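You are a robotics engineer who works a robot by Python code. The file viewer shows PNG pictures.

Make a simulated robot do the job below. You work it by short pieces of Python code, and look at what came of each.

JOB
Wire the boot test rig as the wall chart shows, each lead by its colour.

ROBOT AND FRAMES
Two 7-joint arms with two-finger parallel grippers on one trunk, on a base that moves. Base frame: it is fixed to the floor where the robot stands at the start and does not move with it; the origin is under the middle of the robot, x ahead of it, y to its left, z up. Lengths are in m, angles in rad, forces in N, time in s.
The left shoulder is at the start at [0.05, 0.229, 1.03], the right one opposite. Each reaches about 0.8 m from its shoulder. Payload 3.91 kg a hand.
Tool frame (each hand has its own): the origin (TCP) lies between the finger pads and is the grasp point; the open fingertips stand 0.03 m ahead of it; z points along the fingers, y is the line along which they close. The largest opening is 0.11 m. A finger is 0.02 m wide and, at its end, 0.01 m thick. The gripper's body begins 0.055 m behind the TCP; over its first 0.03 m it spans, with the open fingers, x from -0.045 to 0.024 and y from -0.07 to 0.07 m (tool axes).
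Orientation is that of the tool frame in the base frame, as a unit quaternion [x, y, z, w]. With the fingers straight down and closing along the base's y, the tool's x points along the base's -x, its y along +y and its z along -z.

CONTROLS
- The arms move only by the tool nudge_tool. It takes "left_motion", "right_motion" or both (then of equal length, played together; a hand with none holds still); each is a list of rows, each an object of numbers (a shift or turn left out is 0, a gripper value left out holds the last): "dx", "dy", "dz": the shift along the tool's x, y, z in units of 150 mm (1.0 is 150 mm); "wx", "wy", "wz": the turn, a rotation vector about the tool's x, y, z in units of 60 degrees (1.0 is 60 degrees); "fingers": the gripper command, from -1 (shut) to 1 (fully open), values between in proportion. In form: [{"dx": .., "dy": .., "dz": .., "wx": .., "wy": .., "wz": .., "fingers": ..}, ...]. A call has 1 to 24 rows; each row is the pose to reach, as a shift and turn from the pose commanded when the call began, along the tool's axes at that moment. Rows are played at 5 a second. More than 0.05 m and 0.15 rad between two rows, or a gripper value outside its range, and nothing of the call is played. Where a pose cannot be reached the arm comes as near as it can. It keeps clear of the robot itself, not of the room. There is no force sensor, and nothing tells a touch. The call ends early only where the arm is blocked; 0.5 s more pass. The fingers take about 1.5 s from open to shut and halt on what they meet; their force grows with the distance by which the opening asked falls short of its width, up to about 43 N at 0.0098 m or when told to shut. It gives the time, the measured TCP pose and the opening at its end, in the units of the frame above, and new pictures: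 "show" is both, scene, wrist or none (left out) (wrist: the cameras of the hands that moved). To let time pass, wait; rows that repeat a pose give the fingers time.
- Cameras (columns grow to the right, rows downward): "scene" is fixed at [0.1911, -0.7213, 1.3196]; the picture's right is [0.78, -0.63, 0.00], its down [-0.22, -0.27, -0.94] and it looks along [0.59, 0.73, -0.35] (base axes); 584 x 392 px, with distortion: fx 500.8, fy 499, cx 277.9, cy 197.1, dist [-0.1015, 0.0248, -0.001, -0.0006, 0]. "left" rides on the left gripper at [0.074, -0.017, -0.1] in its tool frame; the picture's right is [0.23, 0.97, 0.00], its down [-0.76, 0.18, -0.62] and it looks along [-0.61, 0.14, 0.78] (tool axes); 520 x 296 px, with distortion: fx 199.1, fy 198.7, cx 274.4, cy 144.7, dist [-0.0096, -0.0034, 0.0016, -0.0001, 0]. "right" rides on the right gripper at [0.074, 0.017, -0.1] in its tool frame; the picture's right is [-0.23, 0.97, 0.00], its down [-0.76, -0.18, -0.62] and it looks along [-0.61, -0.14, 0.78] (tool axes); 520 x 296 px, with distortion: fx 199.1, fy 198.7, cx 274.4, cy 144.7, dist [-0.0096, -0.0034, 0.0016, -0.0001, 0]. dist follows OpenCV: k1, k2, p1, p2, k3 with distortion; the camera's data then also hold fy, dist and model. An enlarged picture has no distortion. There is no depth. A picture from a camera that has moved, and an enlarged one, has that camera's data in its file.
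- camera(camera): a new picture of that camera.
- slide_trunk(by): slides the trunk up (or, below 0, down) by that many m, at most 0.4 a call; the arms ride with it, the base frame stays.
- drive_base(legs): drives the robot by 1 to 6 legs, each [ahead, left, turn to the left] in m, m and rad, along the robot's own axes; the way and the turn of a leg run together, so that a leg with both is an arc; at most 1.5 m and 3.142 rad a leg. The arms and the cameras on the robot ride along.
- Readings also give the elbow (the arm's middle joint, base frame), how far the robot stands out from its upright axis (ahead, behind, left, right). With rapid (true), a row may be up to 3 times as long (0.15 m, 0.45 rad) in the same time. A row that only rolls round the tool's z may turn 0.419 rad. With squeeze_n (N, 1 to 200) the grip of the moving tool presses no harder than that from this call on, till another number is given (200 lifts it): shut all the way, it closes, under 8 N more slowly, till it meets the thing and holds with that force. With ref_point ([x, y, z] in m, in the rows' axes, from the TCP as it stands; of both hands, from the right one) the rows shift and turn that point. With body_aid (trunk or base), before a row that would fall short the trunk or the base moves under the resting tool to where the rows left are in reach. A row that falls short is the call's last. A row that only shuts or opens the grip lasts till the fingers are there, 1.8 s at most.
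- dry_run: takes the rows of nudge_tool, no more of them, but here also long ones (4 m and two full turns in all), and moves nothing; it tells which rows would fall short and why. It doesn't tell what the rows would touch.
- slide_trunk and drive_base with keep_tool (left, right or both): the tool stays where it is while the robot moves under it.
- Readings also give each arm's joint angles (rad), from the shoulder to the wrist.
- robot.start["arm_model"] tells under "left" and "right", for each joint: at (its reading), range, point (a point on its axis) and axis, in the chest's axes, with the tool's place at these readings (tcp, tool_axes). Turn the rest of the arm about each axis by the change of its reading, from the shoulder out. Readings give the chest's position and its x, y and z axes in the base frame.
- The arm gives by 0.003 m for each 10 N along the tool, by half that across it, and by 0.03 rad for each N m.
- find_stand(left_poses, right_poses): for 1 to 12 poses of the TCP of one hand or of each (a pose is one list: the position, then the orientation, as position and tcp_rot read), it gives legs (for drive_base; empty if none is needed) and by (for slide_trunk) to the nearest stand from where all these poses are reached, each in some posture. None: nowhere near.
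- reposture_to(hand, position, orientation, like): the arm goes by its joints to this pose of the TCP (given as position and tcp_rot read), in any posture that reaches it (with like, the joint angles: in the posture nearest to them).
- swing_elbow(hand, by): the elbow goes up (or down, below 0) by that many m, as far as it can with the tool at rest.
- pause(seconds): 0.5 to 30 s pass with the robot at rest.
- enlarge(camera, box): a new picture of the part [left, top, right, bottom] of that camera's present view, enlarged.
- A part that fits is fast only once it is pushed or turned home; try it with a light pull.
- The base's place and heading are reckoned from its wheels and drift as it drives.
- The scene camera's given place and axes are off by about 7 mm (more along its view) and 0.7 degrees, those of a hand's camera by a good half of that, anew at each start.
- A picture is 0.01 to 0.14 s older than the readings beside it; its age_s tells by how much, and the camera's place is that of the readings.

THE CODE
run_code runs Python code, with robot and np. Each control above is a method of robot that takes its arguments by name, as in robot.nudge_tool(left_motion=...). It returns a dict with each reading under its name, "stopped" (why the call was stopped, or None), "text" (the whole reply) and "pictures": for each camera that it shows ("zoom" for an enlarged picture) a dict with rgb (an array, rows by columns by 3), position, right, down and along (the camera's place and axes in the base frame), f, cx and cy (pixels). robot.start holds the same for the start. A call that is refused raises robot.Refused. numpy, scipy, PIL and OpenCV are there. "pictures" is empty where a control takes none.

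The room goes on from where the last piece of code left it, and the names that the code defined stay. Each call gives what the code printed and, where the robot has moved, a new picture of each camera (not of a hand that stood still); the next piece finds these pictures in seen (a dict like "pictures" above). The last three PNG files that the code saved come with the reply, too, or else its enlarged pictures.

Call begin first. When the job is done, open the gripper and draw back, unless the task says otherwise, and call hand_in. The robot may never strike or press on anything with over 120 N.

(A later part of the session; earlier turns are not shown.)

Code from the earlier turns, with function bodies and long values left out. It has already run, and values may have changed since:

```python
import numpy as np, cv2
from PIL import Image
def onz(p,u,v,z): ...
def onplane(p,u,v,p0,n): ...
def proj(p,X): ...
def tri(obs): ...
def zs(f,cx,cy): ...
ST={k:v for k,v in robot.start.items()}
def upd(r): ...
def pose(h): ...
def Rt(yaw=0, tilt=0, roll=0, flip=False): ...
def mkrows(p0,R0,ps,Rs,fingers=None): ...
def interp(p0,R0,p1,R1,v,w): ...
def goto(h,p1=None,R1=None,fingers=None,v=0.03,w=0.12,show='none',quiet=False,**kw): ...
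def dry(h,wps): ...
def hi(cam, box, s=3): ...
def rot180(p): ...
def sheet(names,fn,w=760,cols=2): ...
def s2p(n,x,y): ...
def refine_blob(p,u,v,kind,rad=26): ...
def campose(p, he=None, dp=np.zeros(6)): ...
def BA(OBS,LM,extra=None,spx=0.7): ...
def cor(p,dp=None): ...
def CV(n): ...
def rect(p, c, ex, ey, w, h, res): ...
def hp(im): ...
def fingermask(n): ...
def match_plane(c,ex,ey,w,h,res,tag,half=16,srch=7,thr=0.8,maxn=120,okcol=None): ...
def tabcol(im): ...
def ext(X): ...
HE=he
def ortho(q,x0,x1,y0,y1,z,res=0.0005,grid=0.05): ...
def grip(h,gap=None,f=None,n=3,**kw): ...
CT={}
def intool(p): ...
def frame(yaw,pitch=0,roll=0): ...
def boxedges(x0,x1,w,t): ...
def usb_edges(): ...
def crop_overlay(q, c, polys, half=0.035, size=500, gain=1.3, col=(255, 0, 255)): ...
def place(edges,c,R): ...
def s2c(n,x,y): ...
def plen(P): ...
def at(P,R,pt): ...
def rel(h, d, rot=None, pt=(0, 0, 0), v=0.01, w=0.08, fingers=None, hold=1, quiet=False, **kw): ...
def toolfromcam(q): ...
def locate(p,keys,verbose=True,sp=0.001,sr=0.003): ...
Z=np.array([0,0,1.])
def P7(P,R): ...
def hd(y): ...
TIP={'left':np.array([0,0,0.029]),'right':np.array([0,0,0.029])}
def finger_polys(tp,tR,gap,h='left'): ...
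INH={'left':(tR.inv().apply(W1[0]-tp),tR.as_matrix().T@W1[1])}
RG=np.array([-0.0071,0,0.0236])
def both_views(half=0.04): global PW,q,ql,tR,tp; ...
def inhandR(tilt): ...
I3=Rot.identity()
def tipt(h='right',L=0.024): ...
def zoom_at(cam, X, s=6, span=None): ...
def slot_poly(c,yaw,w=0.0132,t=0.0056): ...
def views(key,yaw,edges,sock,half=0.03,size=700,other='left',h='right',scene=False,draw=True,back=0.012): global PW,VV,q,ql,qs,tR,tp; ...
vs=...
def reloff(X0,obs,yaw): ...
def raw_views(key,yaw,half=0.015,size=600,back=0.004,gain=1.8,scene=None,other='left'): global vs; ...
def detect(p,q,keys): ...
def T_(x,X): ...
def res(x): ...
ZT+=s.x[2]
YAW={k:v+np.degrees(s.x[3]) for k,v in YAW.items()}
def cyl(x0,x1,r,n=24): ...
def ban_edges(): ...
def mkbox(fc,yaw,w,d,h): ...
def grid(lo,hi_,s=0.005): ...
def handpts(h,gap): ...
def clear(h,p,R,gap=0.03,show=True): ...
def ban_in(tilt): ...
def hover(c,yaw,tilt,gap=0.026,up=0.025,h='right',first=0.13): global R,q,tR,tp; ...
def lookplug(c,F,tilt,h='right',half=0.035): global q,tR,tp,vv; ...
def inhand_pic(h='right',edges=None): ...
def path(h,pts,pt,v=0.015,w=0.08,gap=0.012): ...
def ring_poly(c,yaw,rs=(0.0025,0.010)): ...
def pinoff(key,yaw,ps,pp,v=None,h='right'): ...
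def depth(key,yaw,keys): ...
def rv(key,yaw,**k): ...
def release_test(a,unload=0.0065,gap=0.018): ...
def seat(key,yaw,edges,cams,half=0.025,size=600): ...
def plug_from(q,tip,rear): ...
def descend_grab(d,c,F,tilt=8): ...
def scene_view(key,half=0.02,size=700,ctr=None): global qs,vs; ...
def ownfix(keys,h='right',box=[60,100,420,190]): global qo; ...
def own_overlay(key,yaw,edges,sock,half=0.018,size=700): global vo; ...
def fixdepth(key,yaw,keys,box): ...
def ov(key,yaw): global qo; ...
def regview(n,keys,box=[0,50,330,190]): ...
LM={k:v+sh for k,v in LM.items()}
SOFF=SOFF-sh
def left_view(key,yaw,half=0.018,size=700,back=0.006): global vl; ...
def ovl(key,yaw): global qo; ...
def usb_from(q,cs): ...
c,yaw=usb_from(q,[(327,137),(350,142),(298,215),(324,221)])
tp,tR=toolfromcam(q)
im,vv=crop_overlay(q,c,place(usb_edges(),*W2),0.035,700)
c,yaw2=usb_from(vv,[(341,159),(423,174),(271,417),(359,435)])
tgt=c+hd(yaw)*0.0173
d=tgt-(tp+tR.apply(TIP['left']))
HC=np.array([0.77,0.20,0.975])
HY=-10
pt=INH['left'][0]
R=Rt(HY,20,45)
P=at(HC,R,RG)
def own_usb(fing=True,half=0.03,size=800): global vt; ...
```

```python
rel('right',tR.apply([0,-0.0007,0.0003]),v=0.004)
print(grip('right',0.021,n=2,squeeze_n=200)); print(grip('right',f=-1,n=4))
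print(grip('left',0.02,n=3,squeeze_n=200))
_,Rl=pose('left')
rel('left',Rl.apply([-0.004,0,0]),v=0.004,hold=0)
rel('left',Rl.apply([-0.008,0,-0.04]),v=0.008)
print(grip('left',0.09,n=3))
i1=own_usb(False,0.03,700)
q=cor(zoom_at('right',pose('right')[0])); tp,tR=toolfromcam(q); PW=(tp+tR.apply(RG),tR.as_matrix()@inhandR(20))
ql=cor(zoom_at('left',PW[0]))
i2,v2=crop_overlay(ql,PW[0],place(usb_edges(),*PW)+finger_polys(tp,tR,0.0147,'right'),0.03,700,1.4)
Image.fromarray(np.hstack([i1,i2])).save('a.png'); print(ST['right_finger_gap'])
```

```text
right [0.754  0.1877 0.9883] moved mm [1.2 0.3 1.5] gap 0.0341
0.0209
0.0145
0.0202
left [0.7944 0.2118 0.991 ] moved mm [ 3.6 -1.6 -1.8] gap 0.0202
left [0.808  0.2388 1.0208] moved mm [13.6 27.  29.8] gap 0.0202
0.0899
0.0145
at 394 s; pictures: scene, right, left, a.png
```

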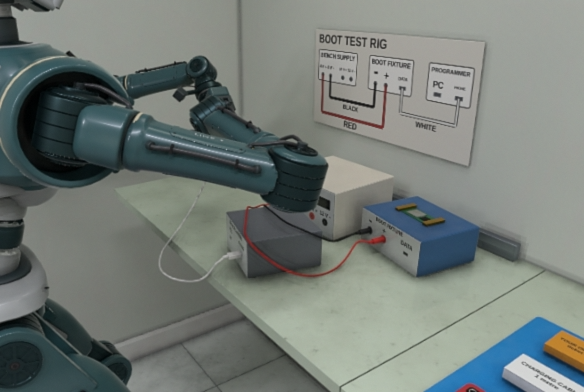

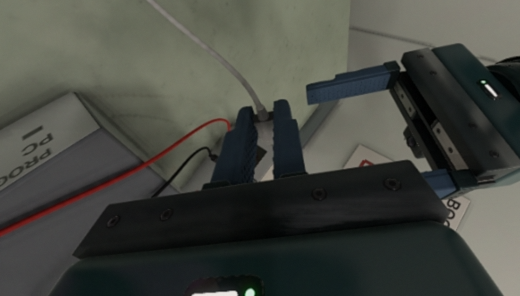

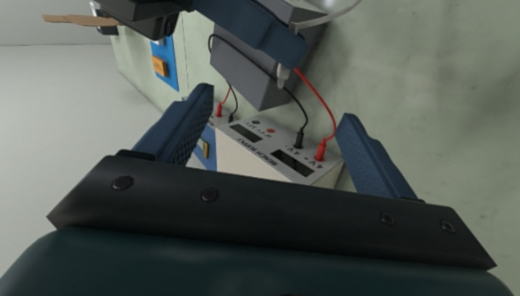

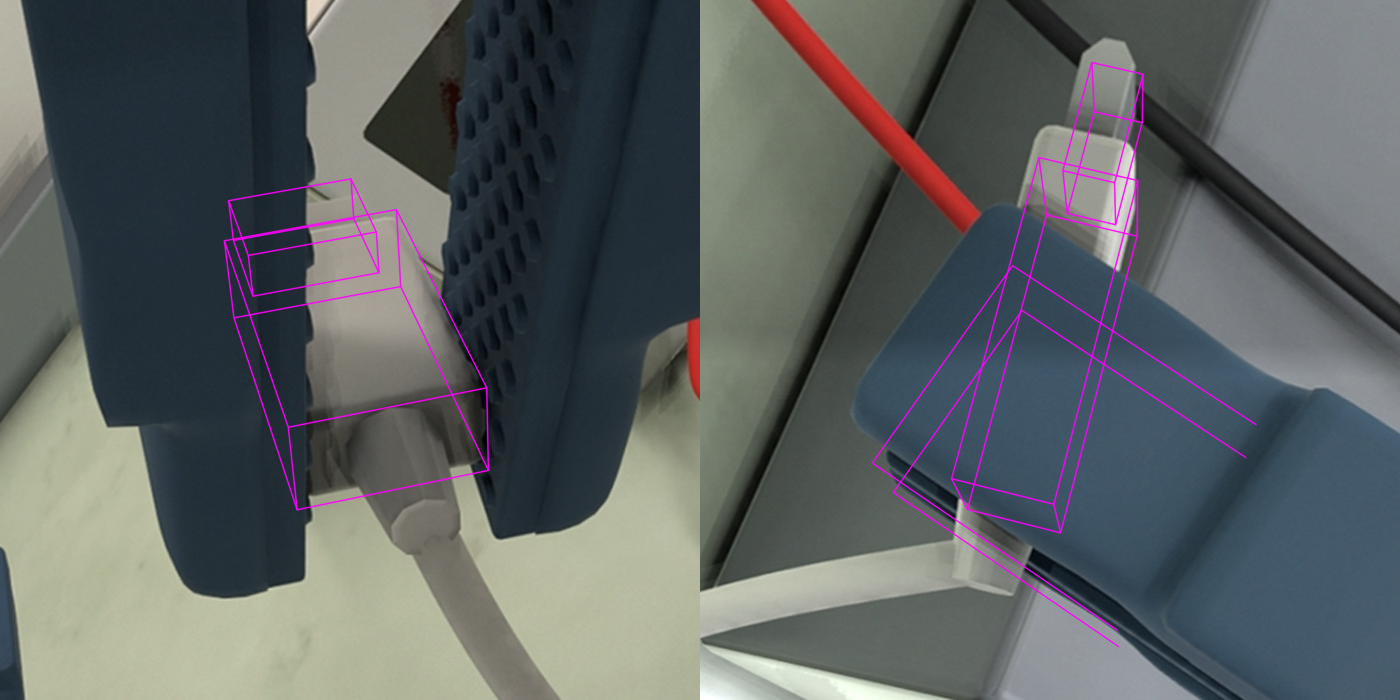

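```python
goto('left',[0.78,0.40,1.06],Rt(-20,15),v=0.02)
INH['right']=(RG+np.array([-0.0002,0,0]),inhandR(22)); TIPL=0.024; pt=INH['right'][0]
a=hd(YAW['f']); e=hd(YAW['f']+90); R=Rt(YAW['f'],22)
path('right',[([0.76,0.10,1.0],Rt(-12,22,10)),([0.74,-0.10,0.99],R)],pt,v=0.012,w=0.08,gap=0.016)
i0=robot.camera(camera='scene')['pictures']['scene']['rgb']; Image.fromarray(i0).save('a.png')
path('right',[([0.82,-0.18,0.91],R)],pt,v=0.012,w=0.08,gap=0.016)
print(ST['right_elbow'])
```

```text
left [0.7799 0.3994 1.062 ] err mm [-0.1 -0.6  2. ] deg 0.62 gap 0.0899 q [ 1.56  0.95 -1.28  2.01  1.51 -1.64  0.7 ]
right [0.7436 0.0997 1.0184] err mm [-0.4407 -0.2932 -0.456 ] deg 0.29 gap 0.0145 q [ 1.57  0.65 -1.46  2.2   1.22 -1.57  1.77]
right [ 0.7239 -0.0945  1.0095] err mm [-0.9341  1.8065  0.3531] deg 0.35 gap 0.0145 q [ 1.52  1.27 -1.42  2.34  1.26 -1.55  1.29]
right [ 0.804  -0.1775  0.9274] err mm [-0.8341 -1.1935 -1.7469] deg 0.39 gap 0.0145 q [ 1.34  1.27 -1.49  1.94  1.14 -1.24  0.99]
[0.4884, -0.3323, 1.1383]
at 406 s; pictures: scene, right, left, a.png
```

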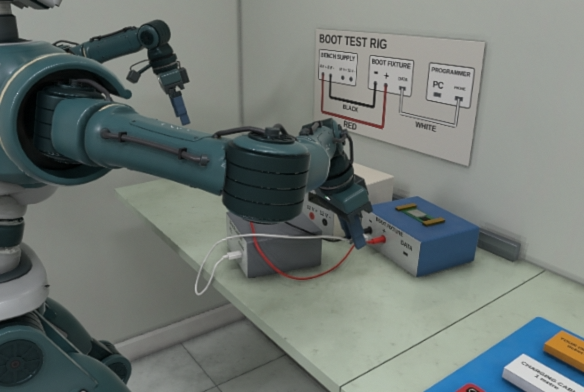

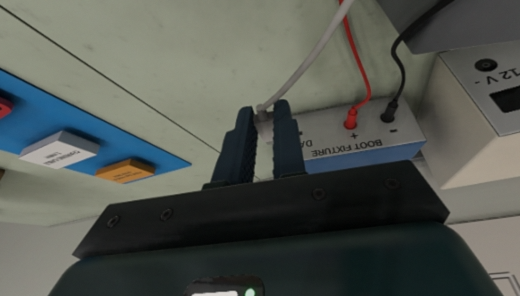

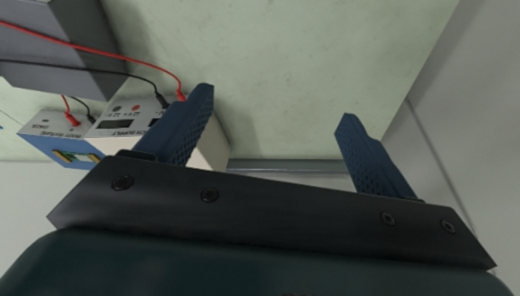

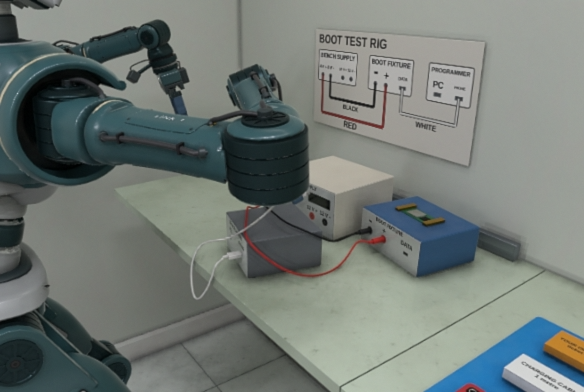

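```python
i0=hi('scene',[160,190,400,310],3)['rgb']
path('right',[([0.87,-0.182,0.865],R)],pt,v=0.008,gap=0.016)
i1=hi('scene',[160,190,400,310],3)['rgb']
Image.fromarray(np.vstack([i0,i1])).save('a.png')
```

```text
right [ 0.8553 -0.1785  0.8858] err mm [ 0.4659 -0.1935  1.6531] deg 0.28 gap 0.0145 q [ 1.36  1.12 -1.61  1.7   1.13 -1.11  0.94]
at 408 s; pictures: scene, right, a.png
```

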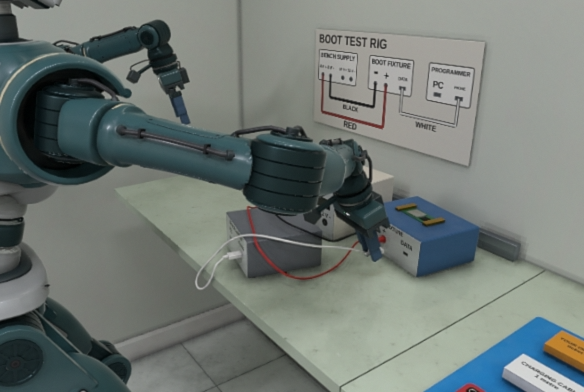

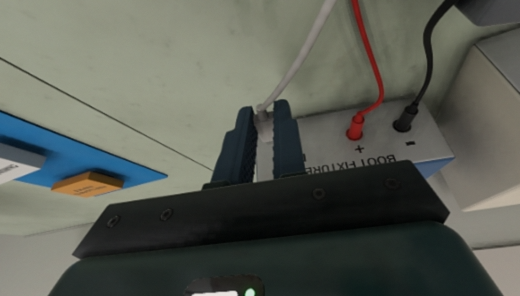

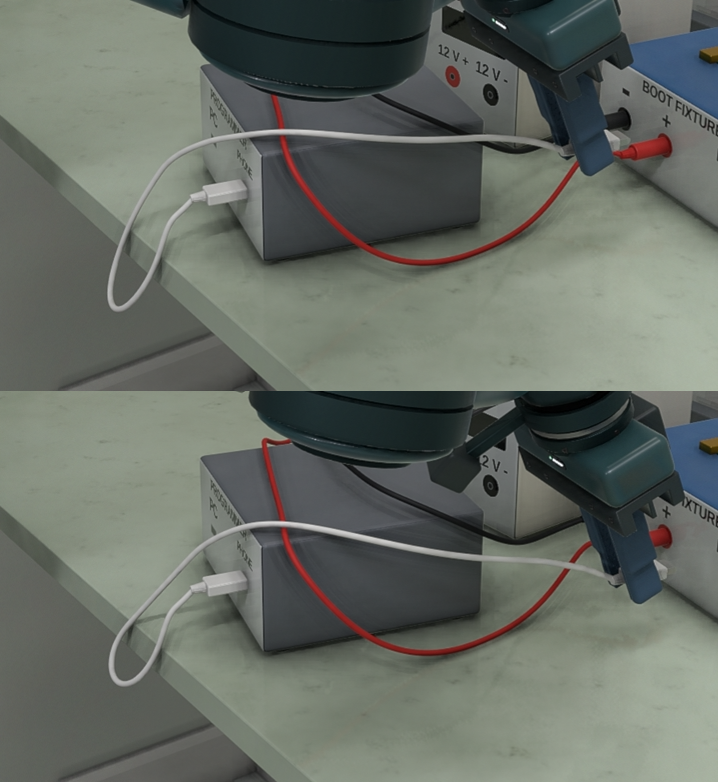

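```python
path('right',[(LM['data']-a*(0.024+0.018),R)],pt,v=0.008,gap=0.016)
rel('right',a*0.011,v=0.003)
views('data',YAW['f'],[],[],other=None,draw=False)
qo=q
i0=own_overlay('data',YAW['f'],usb_edges(),slot_poly(LM['data'],YAW['f']),half=0.018)
vr=np.clip(vo['rgb']*1.6,0,255).astype(np.uint8)
Image.fromarray(np.hstack([vr,scene_view('data',0.018)])).save('a.png'); Image.fromarray(i0).save('b.png')
```

```text
right [ 0.8899 -0.1827  0.8595] err mm [-0.7533  0.0365 -0.1066] deg 0.38 gap 0.0145 q [ 1.31  1.   -1.6   1.5   1.15 -1.05  0.88]
right [ 0.9013 -0.1869  0.8578] moved mm [11.4 -4.2 -1.7] gap 0.0145
tip - socket (ahead,left,up) mm [-7.6025 -1.5503 -0.6333] ypr [-0.2725  0.1687 -0.0192]
at 411 s; pictures: scene, right, a.png, b.png
```

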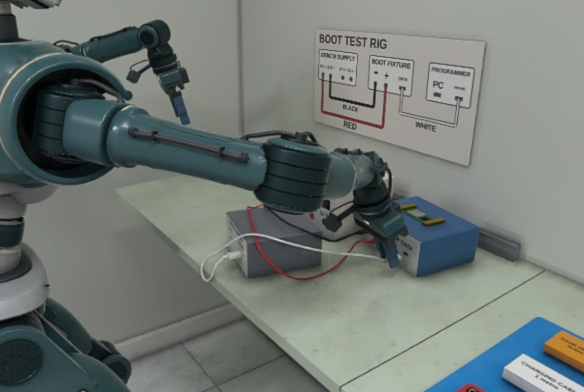

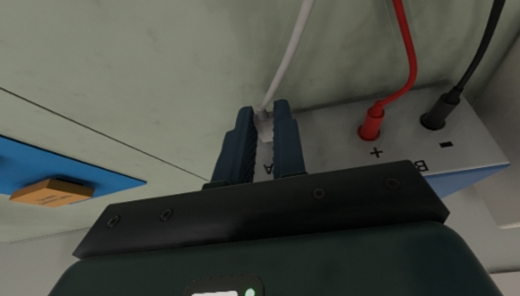

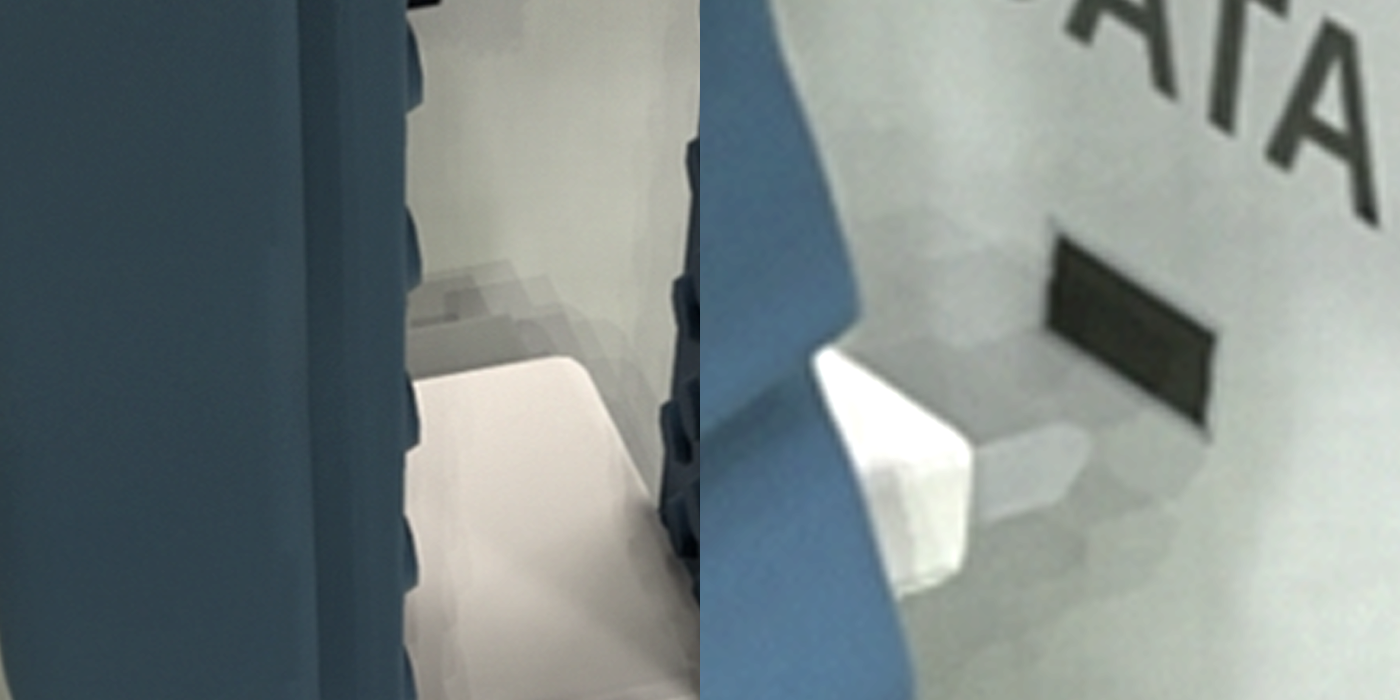

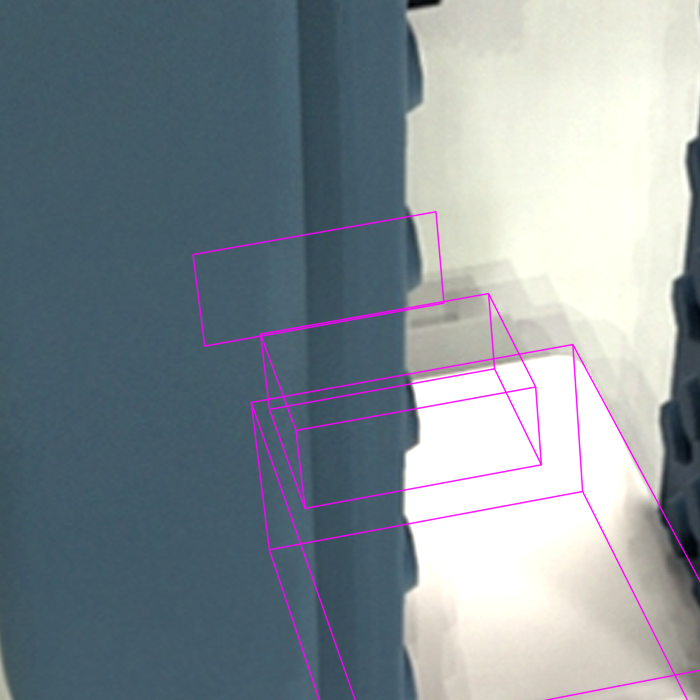

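```python
rel('right',a*0.003+e*0.0033+Z*0.001,v=0.003)
def dview():
    global qo
    views('data',YAW['f'],[],[],other=None,draw=False); qo=q
    own_overlay('data',YAW['f'],[],[],half=0.018)
    return np.hstack([np.clip(vo['rgb']*1.6,0,255).astype(np.uint8),scene_view('data',0.018)])
Image.fromarray(dview()).save('a.png')
```

```text
right [ 0.9052 -0.1831  0.859 ] moved mm [3.9 3.8 1.2] gap 0.0145
tip - socket (ahead,left,up) mm [-2.9461  1.2222  1.2881] ypr [-0.2904  0.142  -0.1259]
at 411 s; pictures: scene, right, a.png
```

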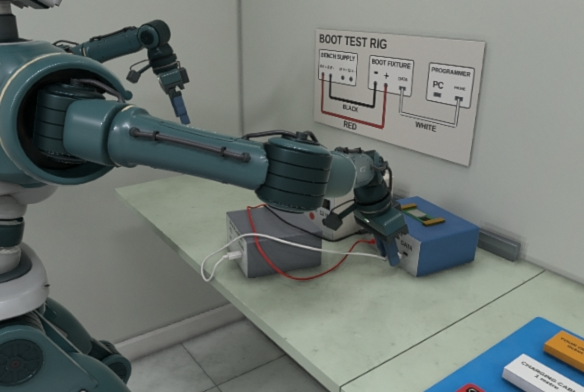

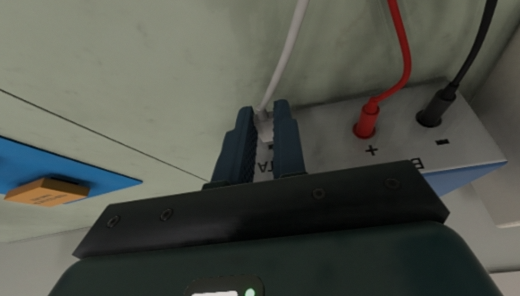

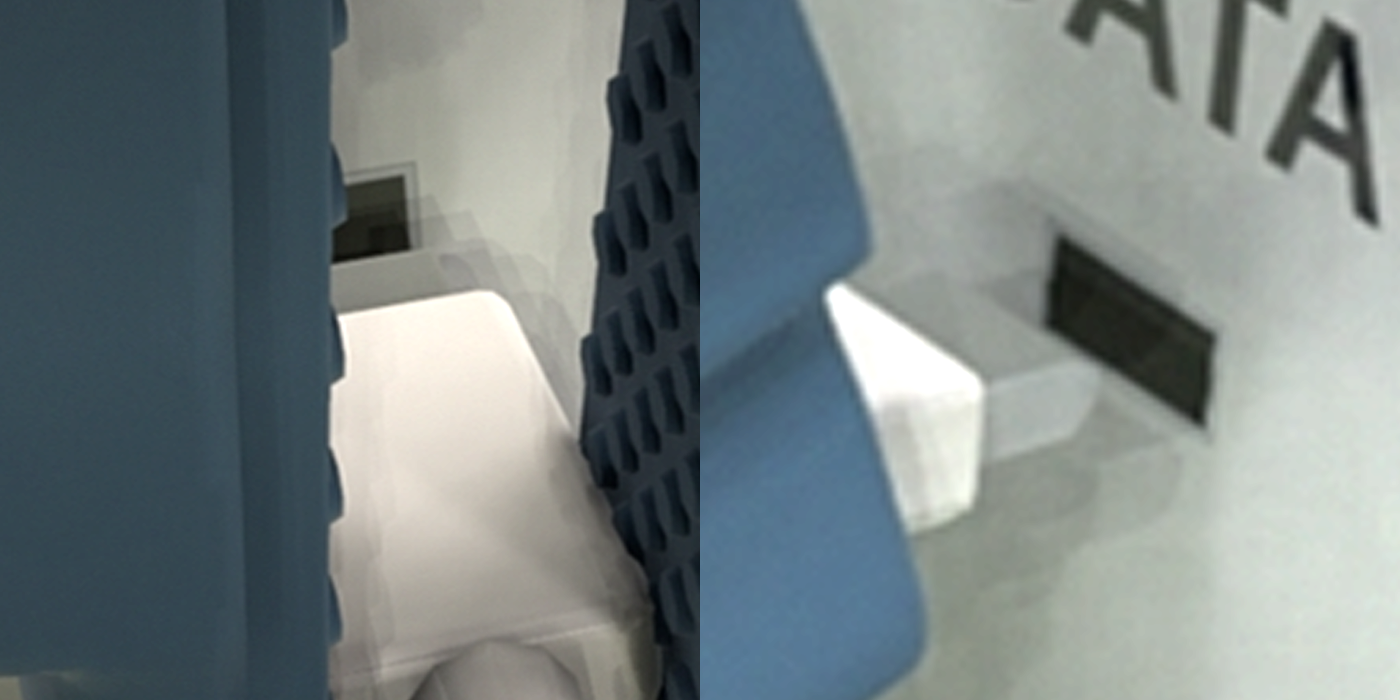

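```python
TR=LM['data']-e*0.0066+Z*0.0028
D=reloff(TR,[(vo,(404,175),(433,247)),(vs,(516,336),(378,360))],YAW['f'])
X=LM['data']+SOFF; d=proj(vs,X)-proj(vs,X-a*0.01); print('axis slope',d[1]/d[0])
rel('right',frame(YAW['f'])@(np.array([-0.0038,0.0003,-0.0005])-D),v=0.002)
Image.fromarray(dview()).save('a.png')
```

```text
offset ahead,left,up mm [-8.77  0.58  0.43] res [0.05 0.05]
axis slope -0.2782196007798368
right [ 0.9096 -0.1854  0.8576] moved mm [ 4.4 -2.3 -1.4] gap 0.0145
tip - socket (ahead,left,up) mm [ 1.0956  1.7472 -1.151 ] ypr [-0.3816  0.1903 -0.0883]
at 412 s; pictures: scene, right, a.png
```

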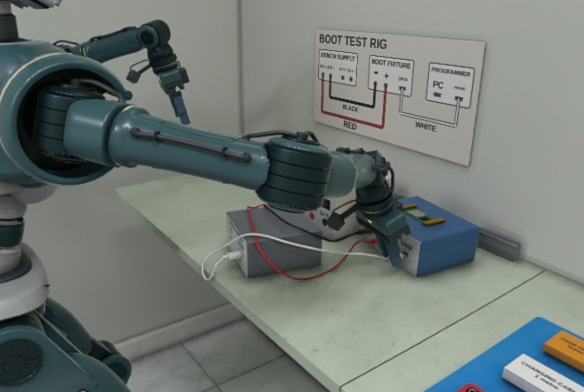

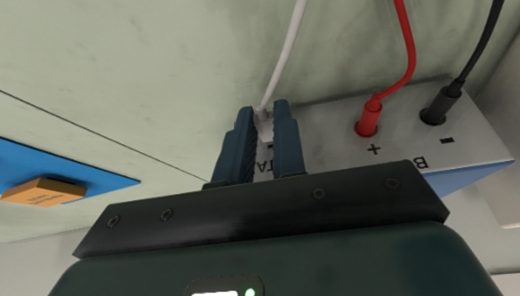

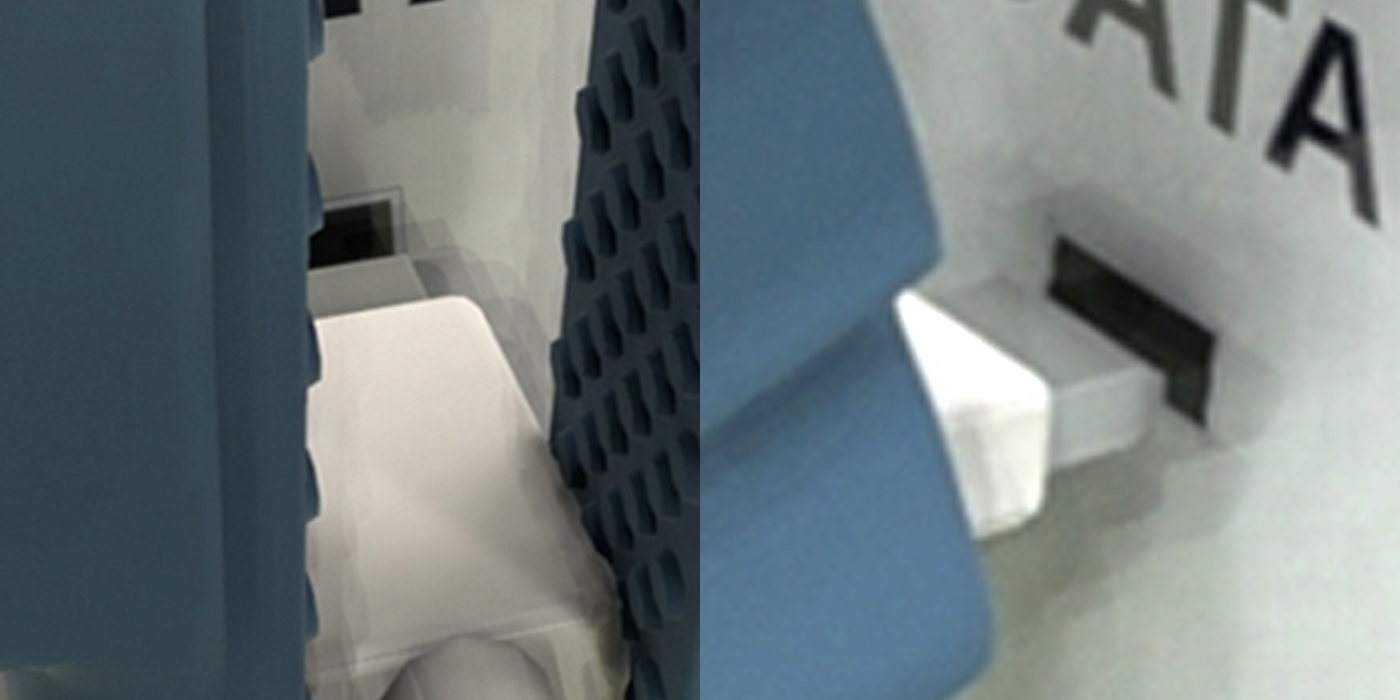

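```python
D=reloff(TR,[(vo,(390,198),(409,253)),(vs,(516,336),(444,367))],YAW['f'])
rel('right',frame(YAW['f'])@np.array([0.0015,0.0003-D[1],-0.0004-D[2]]),v=0.002,hold=0)
rel('right',a*0.006,v=0.0015)
Image.fromarray(dview()).save('a.png')
```

```text
offset ahead,left,up mm [-4.59  0.18 -0.82] res [0.07 0.07]
right [ 0.9113 -0.1861  0.86  ] moved mm [ 1.7 -0.7  2.4] gap 0.0145
right [ 0.915  -0.1858  0.8593] moved mm [ 3.7  0.3 -0.7] gap 0.0145
tip - socket (ahead,left,up) mm [5.556  2.1674 0.6269] ypr [-0.2921  0.6596 -0.0414]
at 414 s; pictures: scene, right, a.png
```

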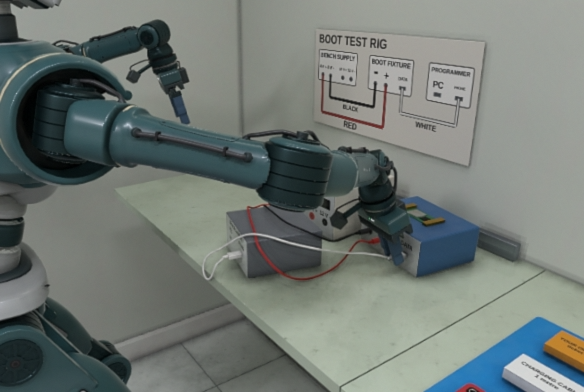

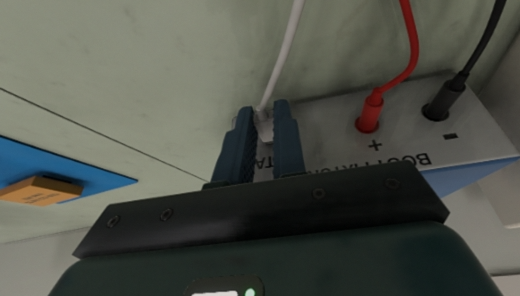

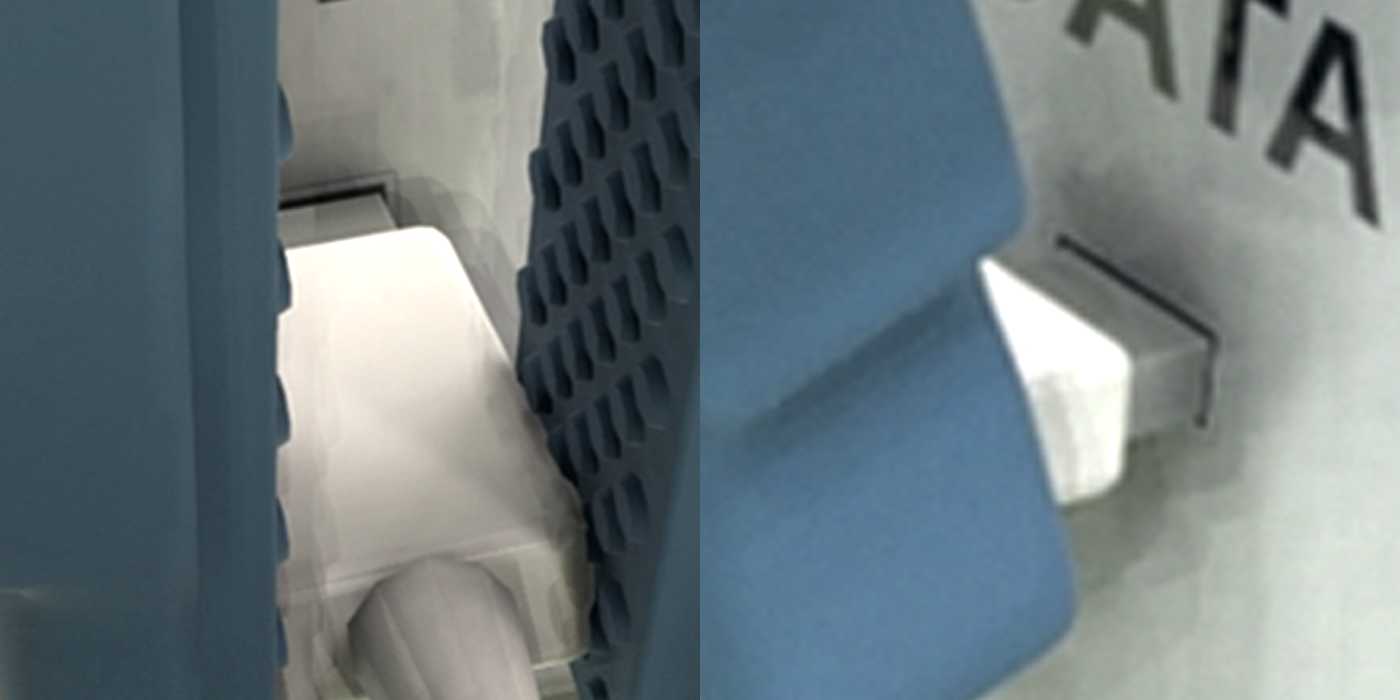

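```python
rel('right',a*0.0085,v=0.0012,hold=2)
Image.fromarray(dview()).save('a.png')
```

```text
right [ 0.9215 -0.1871  0.859 ] moved mm [ 6.5 -1.3 -0.3] gap 0.0145
tip - socket (ahead,left,up) mm [13.3437  2.4895 -0.7675] ypr [-0.2196  0.7159  0.1548]
at 416 s; pictures: scene, right, a.png
```

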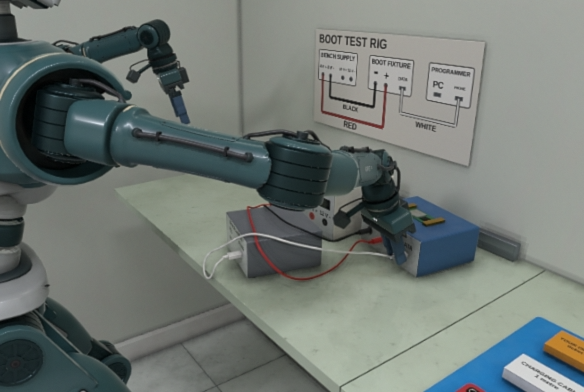

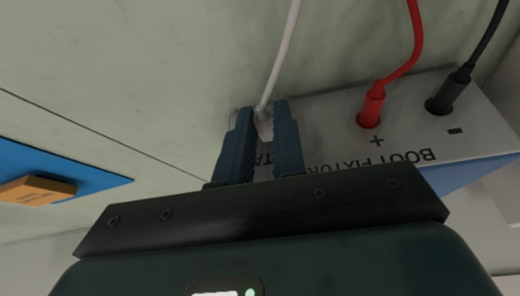

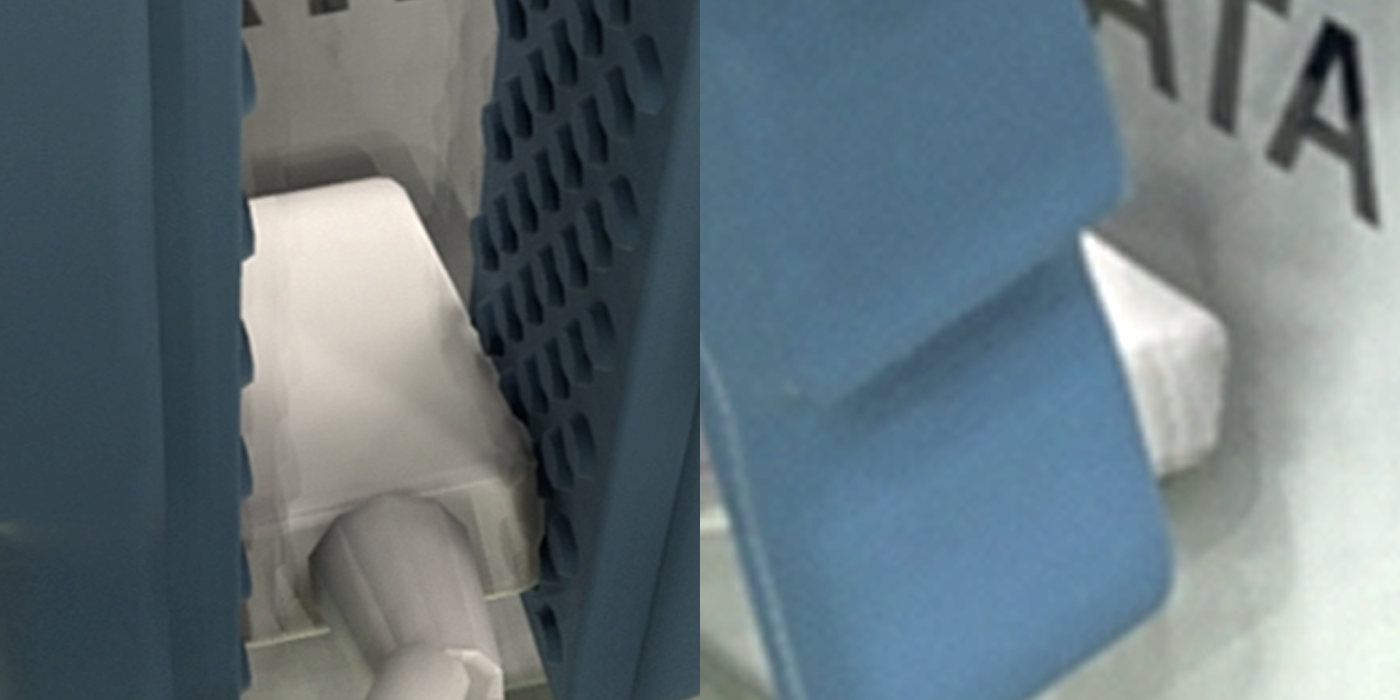

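```python
i0=scene_view('data',0.018,450)
rel('right',a*0.0015,v=0.001,hold=2)
i1=scene_view('data',0.018,450)
release_test(a,0.0052,gap=0.022)
rel('right',Z*0.03-a*0.02,v=0.01)
i2=scene_view('data',0.018,450)
Image.fromarray(np.hstack([i0,i1,i2])).save('a.png')
Image.fromarray(np.hstack([seat('data',YAW['f'],None,['right']),scene_view('data',0.025,600,LM['data']+SOFF-a*0.014)])).save('b.png')
```

```text
right [ 0.9216 -0.1871  0.859 ] moved mm [0.1 0.  0. ] gap 0.0145
right [ 0.9214 -0.1871  0.8587] moved mm [-0.2  0.  -0.3] gap 0.0145
0.0217
0.0159
right [ 0.9179 -0.1863  0.8599] moved mm [-3.8  1.1  0.5] gap 0.0158
0.0258
right [ 0.9109 -0.1833  0.8959] moved mm [-4.9  3.5 35. ] gap 0.0258
right [ 0.8926 -0.178   0.9238] moved mm [-18.3   5.3  27.9] gap 0.0258
at 426 s; pictures: scene, right, a.png, b.png
```

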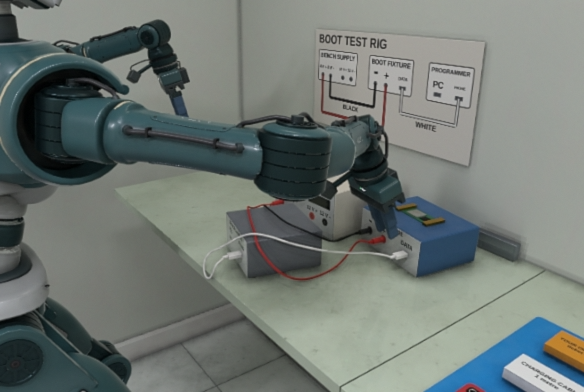

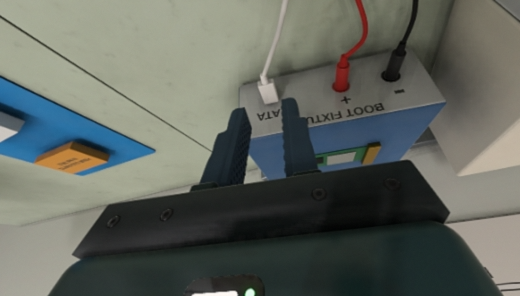

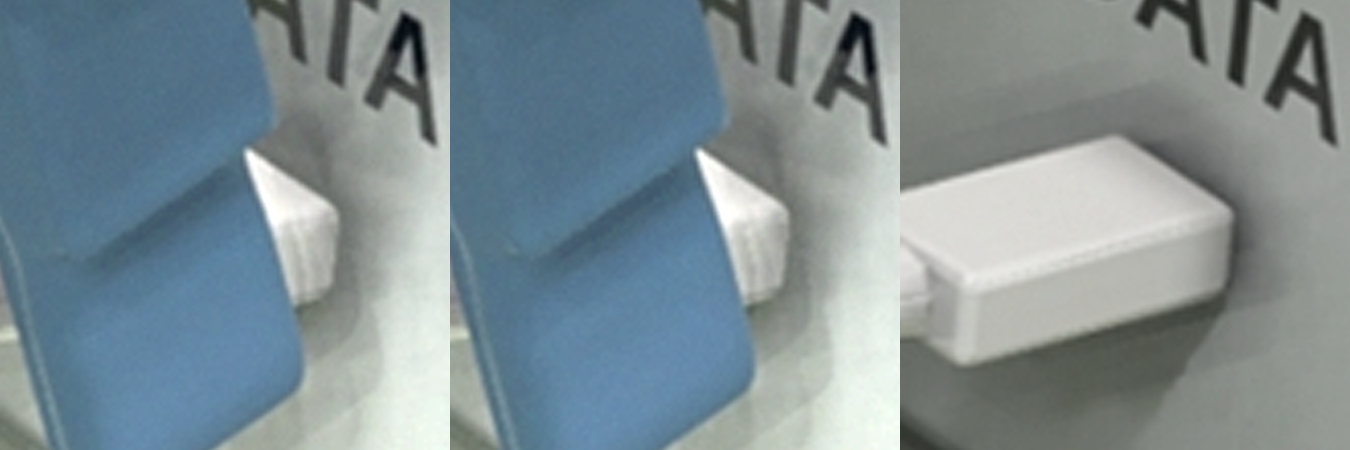

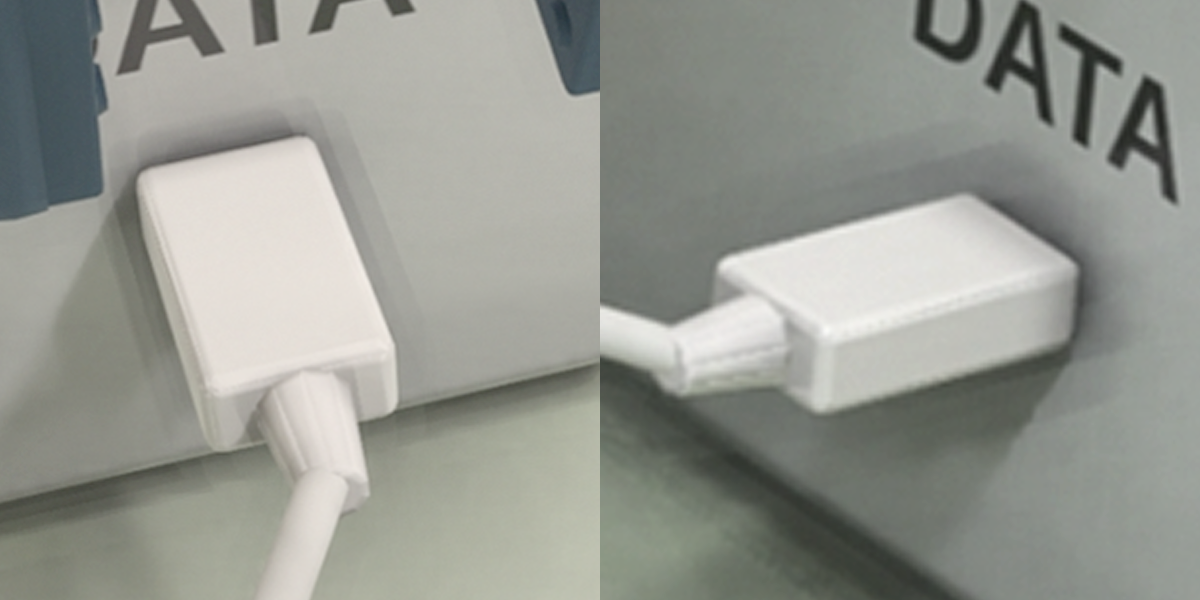

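```python
def sight(h,key,yaw_face,side,z=0.955,lat=0.10,off=0.002):
    R=Rt(yaw_face+side*90,10); cpos=CT[h][0]+HE[h][:3]
    C=LM[key]-hd(yaw_face)*off-hd(yaw_face+side*90)*lat; P=C-R.apply(cpos); P[2]=z
    return P,R
goto('right',[0.88,-0.20,0.98],Rt(20,10),v=0.02,fingers=1)
P,R=sight('right','data',YAW['f'],1,lat=0.09); print(clear('right',P,R,0.11))
goto('right',P+Z*0.02,R,v=0.02); goto('right',P,R,v=0.01)
ims=[]
for k in['data','fp','fm']:
    c=LM[k]-a*0.008; qq=cor(zoom_at('right',c)); ims.append(crop_overlay(qq,c,[],0.018,500,1.4)[0])
Image.fromarray(np.hstack(ims)).save('a.png')
```

```text
right [ 0.8806 -0.2008  0.9809] err mm [ 0.6 -0.8  0.9] deg 0.40 gap 0.1101 q [ 1.52  1.03 -1.48  1.37  1.54 -1.44 -0.01]

0.03702943665543727
right [ 0.9665 -0.2014  0.975 ] err mm [-0.9159 -1.4909  0.    ] deg 0.56 gap 0.1101 q [ 1.55  0.46 -1.42  0.28  1.6  -1.59 -1.51]
right [ 0.9672 -0.2006  0.9543] err mm [-0.2159 -0.6909 -0.7   ] deg 0.27 gap 0.1101 q [ 1.51  0.47 -1.4   0.31  1.59 -1.55 -1.49]
at 430 s; pictures: scene, right, a.png
```

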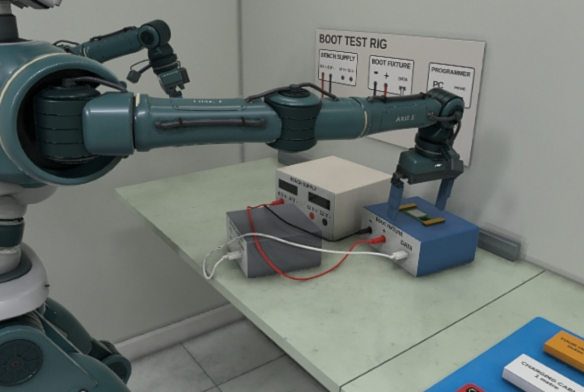

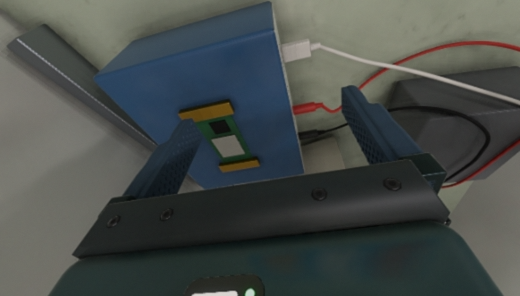

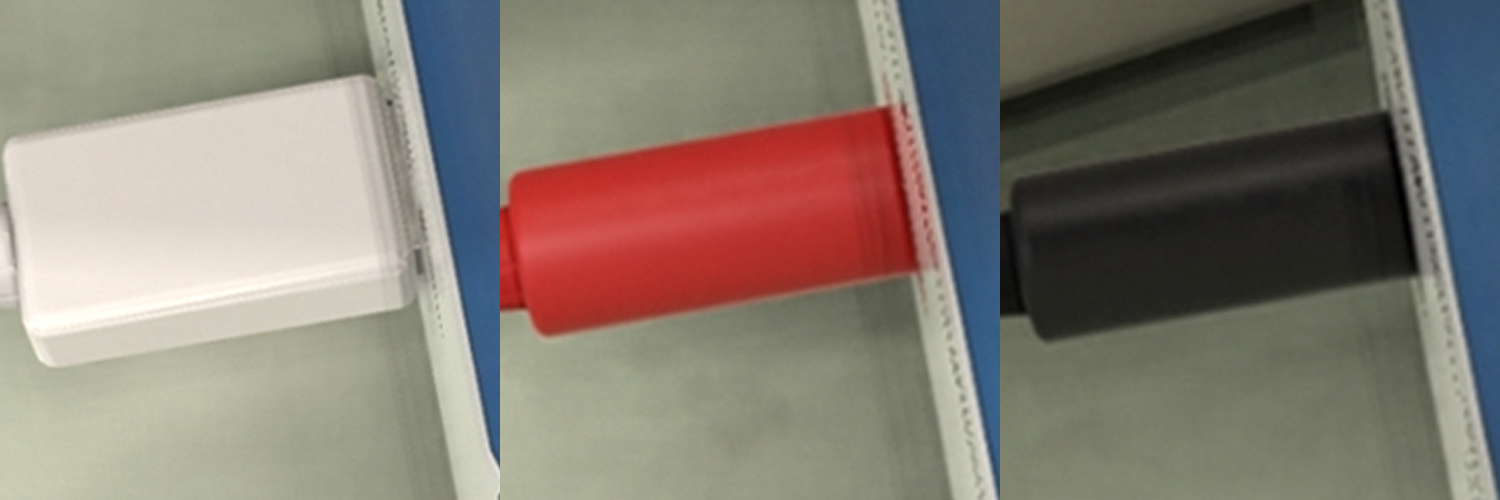

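```python
goto('right',[0.85,-0.17,1.0],Rt(70,10),v=0.02)
P,R=sight('right','phone',YAW['p'],1,lat=0.09,z=0.965); print(clear('right',P,R,0.11))
goto('right',P+Z*0.03,R,v=0.02); goto('right',P,R,v=0.01)
c=LM['phone']-hd(YAW['p'])*0.008; qq=cor(zoom_at('right',c))
i0=crop_overlay(qq,c,[],0.018,700,1.4)[0]
Image.fromarray(i0).save('a.png')
```

```text
right [ 0.8484 -0.1694  1.0001] err mm [-1.6  0.6  0.1] deg 0.58 gap 0.1101 q [ 1.46  1.04 -1.33  1.46  1.62 -1.59 -0.81]

0.04802943665543733
right [0.7117 0.0052 0.9948] err mm [ 2.0519 -1.6166 -0.2   ] deg 0.38 gap 0.1101 q [ 1.48  1.   -1.36  2.17  1.62 -1.52 -0.07]
right [0.7102 0.0073 0.9654] err mm [0.5519 0.4834 0.4   ] deg 0.22 gap 0.1101 q [ 1.42  1.   -1.4   2.18  1.53 -1.48 -0.06]
at 436 s; pictures: scene, right, a.png
```

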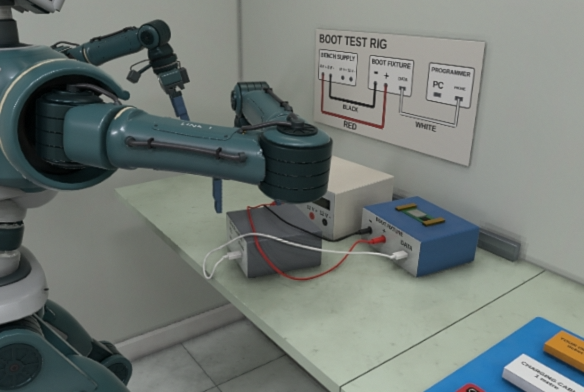

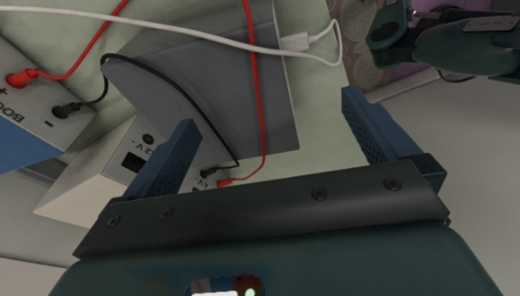

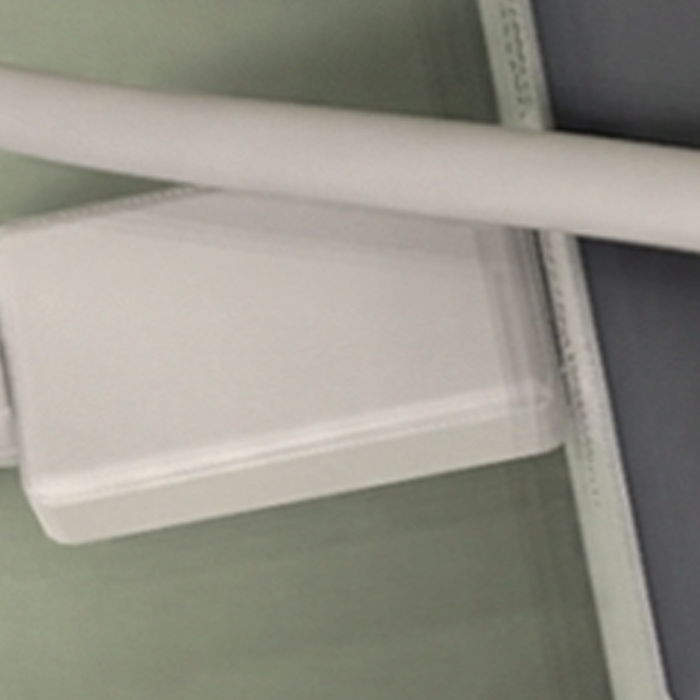

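```python
goto('right',[0.80,-0.13,1.0],Rt(35,12),v=0.02,fingers=0.028/0.11*2-1)
R=Rt(YAW['f'],22); PH=np.array([0.9212,-0.1870,0.859])
goto('right',PH+Z*0.08-a*0.02,R,v=0.02)
goto('right',PH+Z*0.022-a*0.003,R,v=0.012)
print(grip('right',0.028))
rel('right',-Z*0.022+a*0.001,v=0.004)
Image.fromarray(np.hstack([own_usb(True,0.03,700),scene_view('data',0.025,700,LM['data']+SOFF-a*0.014)])).save('a.png')
```

```text
right [ 0.7989 -0.1286  0.9989] err mm [-1.1  1.4 -1.1] deg 0.37 gap 0.0283 q [ 1.44  1.17 -1.31  1.84  1.55 -1.51  0.05]
right [ 0.9032 -0.1813  0.9399] err mm [1.432  0.9676 0.9   ] deg 0.32 gap 0.0283 q [ 1.41  1.01 -1.44  1.52  1.22 -1.28  0.78]
right [ 0.9159 -0.1874  0.881 ] err mm [-2.3852 -1.1099  0.    ] deg 0.38 gap 0.0283 q [ 1.3   0.96 -1.46  1.4   1.17 -1.14  0.76]
0.0283
right [ 0.9177 -0.1891  0.8599] moved mm [  1.9  -1.3 -21.2] gap 0.0283
at 444 s; pictures: scene, right, a.png
```

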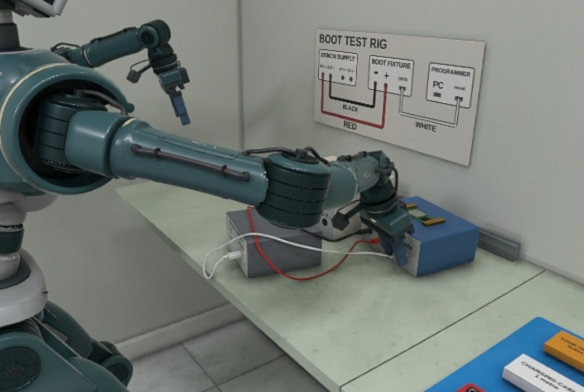

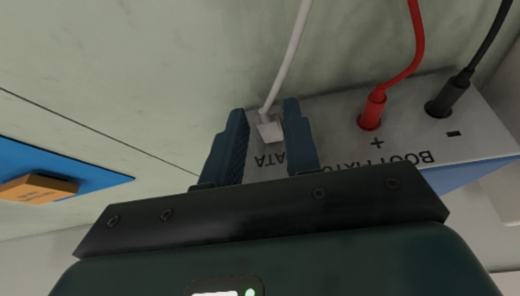

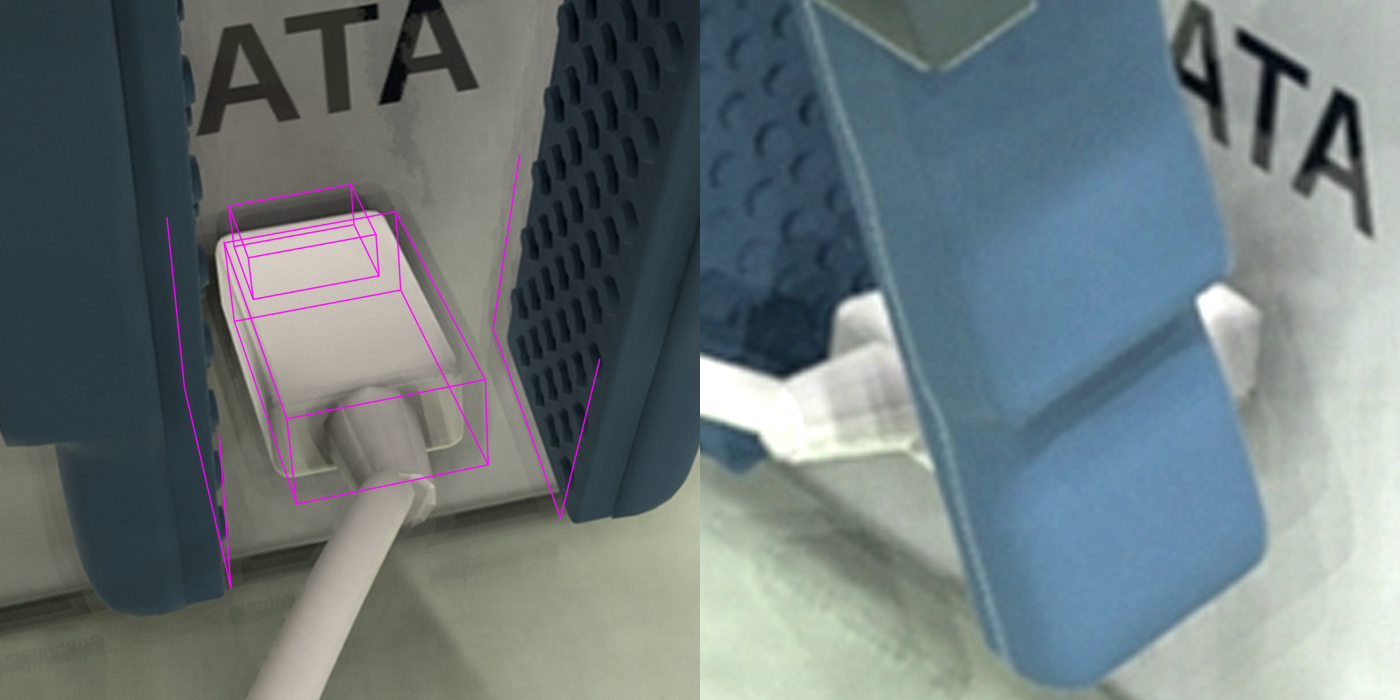

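```python
rel('right',e*0.0011+a*0.0005,v=0.002)
i0=scene_view('data',0.018,450)
print(grip('right',0.021,n=2)); print(grip('right',f=-1,n=4))
i1=scene_view('data',0.018,450)
rel('right',a*0.006,v=0.001,hold=3)
i2=scene_view('data',0.018,450)
rel('right',-a*0.003,v=0.001,hold=1)
i3=scene_view('data',0.018,450)
print(grip('right',0.026,n=3))
rel('right',-a*0.004,v=0.002,hold=0)
rel('right',Z*0.04-a*0.01,v=0.007)
i4=scene_view('data',0.018,450)
upd(robot.pause(seconds=10))
i5=scene_view('data',0.018,450)
Image.fromarray(np.vstack([np.hstack([i0,i1,i2]),np.hstack([i3,i4,i5])])).save('a.png')
```

```text
right [ 0.9181 -0.1869  0.8589] moved mm [ 0.4  2.2 -1. ] gap 0.0283
0.0212
0.0147
right [ 0.9173 -0.187   0.8603] moved mm [-0.9 -0.5  1.5] gap 0.0147
right [ 0.9172 -0.187   0.8602] moved mm [-0.1  0.  -0.1] gap 0.0147
0.0254
right [ 0.9175 -0.1871  0.8587] moved mm [-4.   1.4  0.2] gap 0.0254
right [ 0.9082 -0.1821  0.8985] moved mm [-9.3  5.  39.8] gap 0.0254
at 464 s; pictures: scene, right, a.png
```

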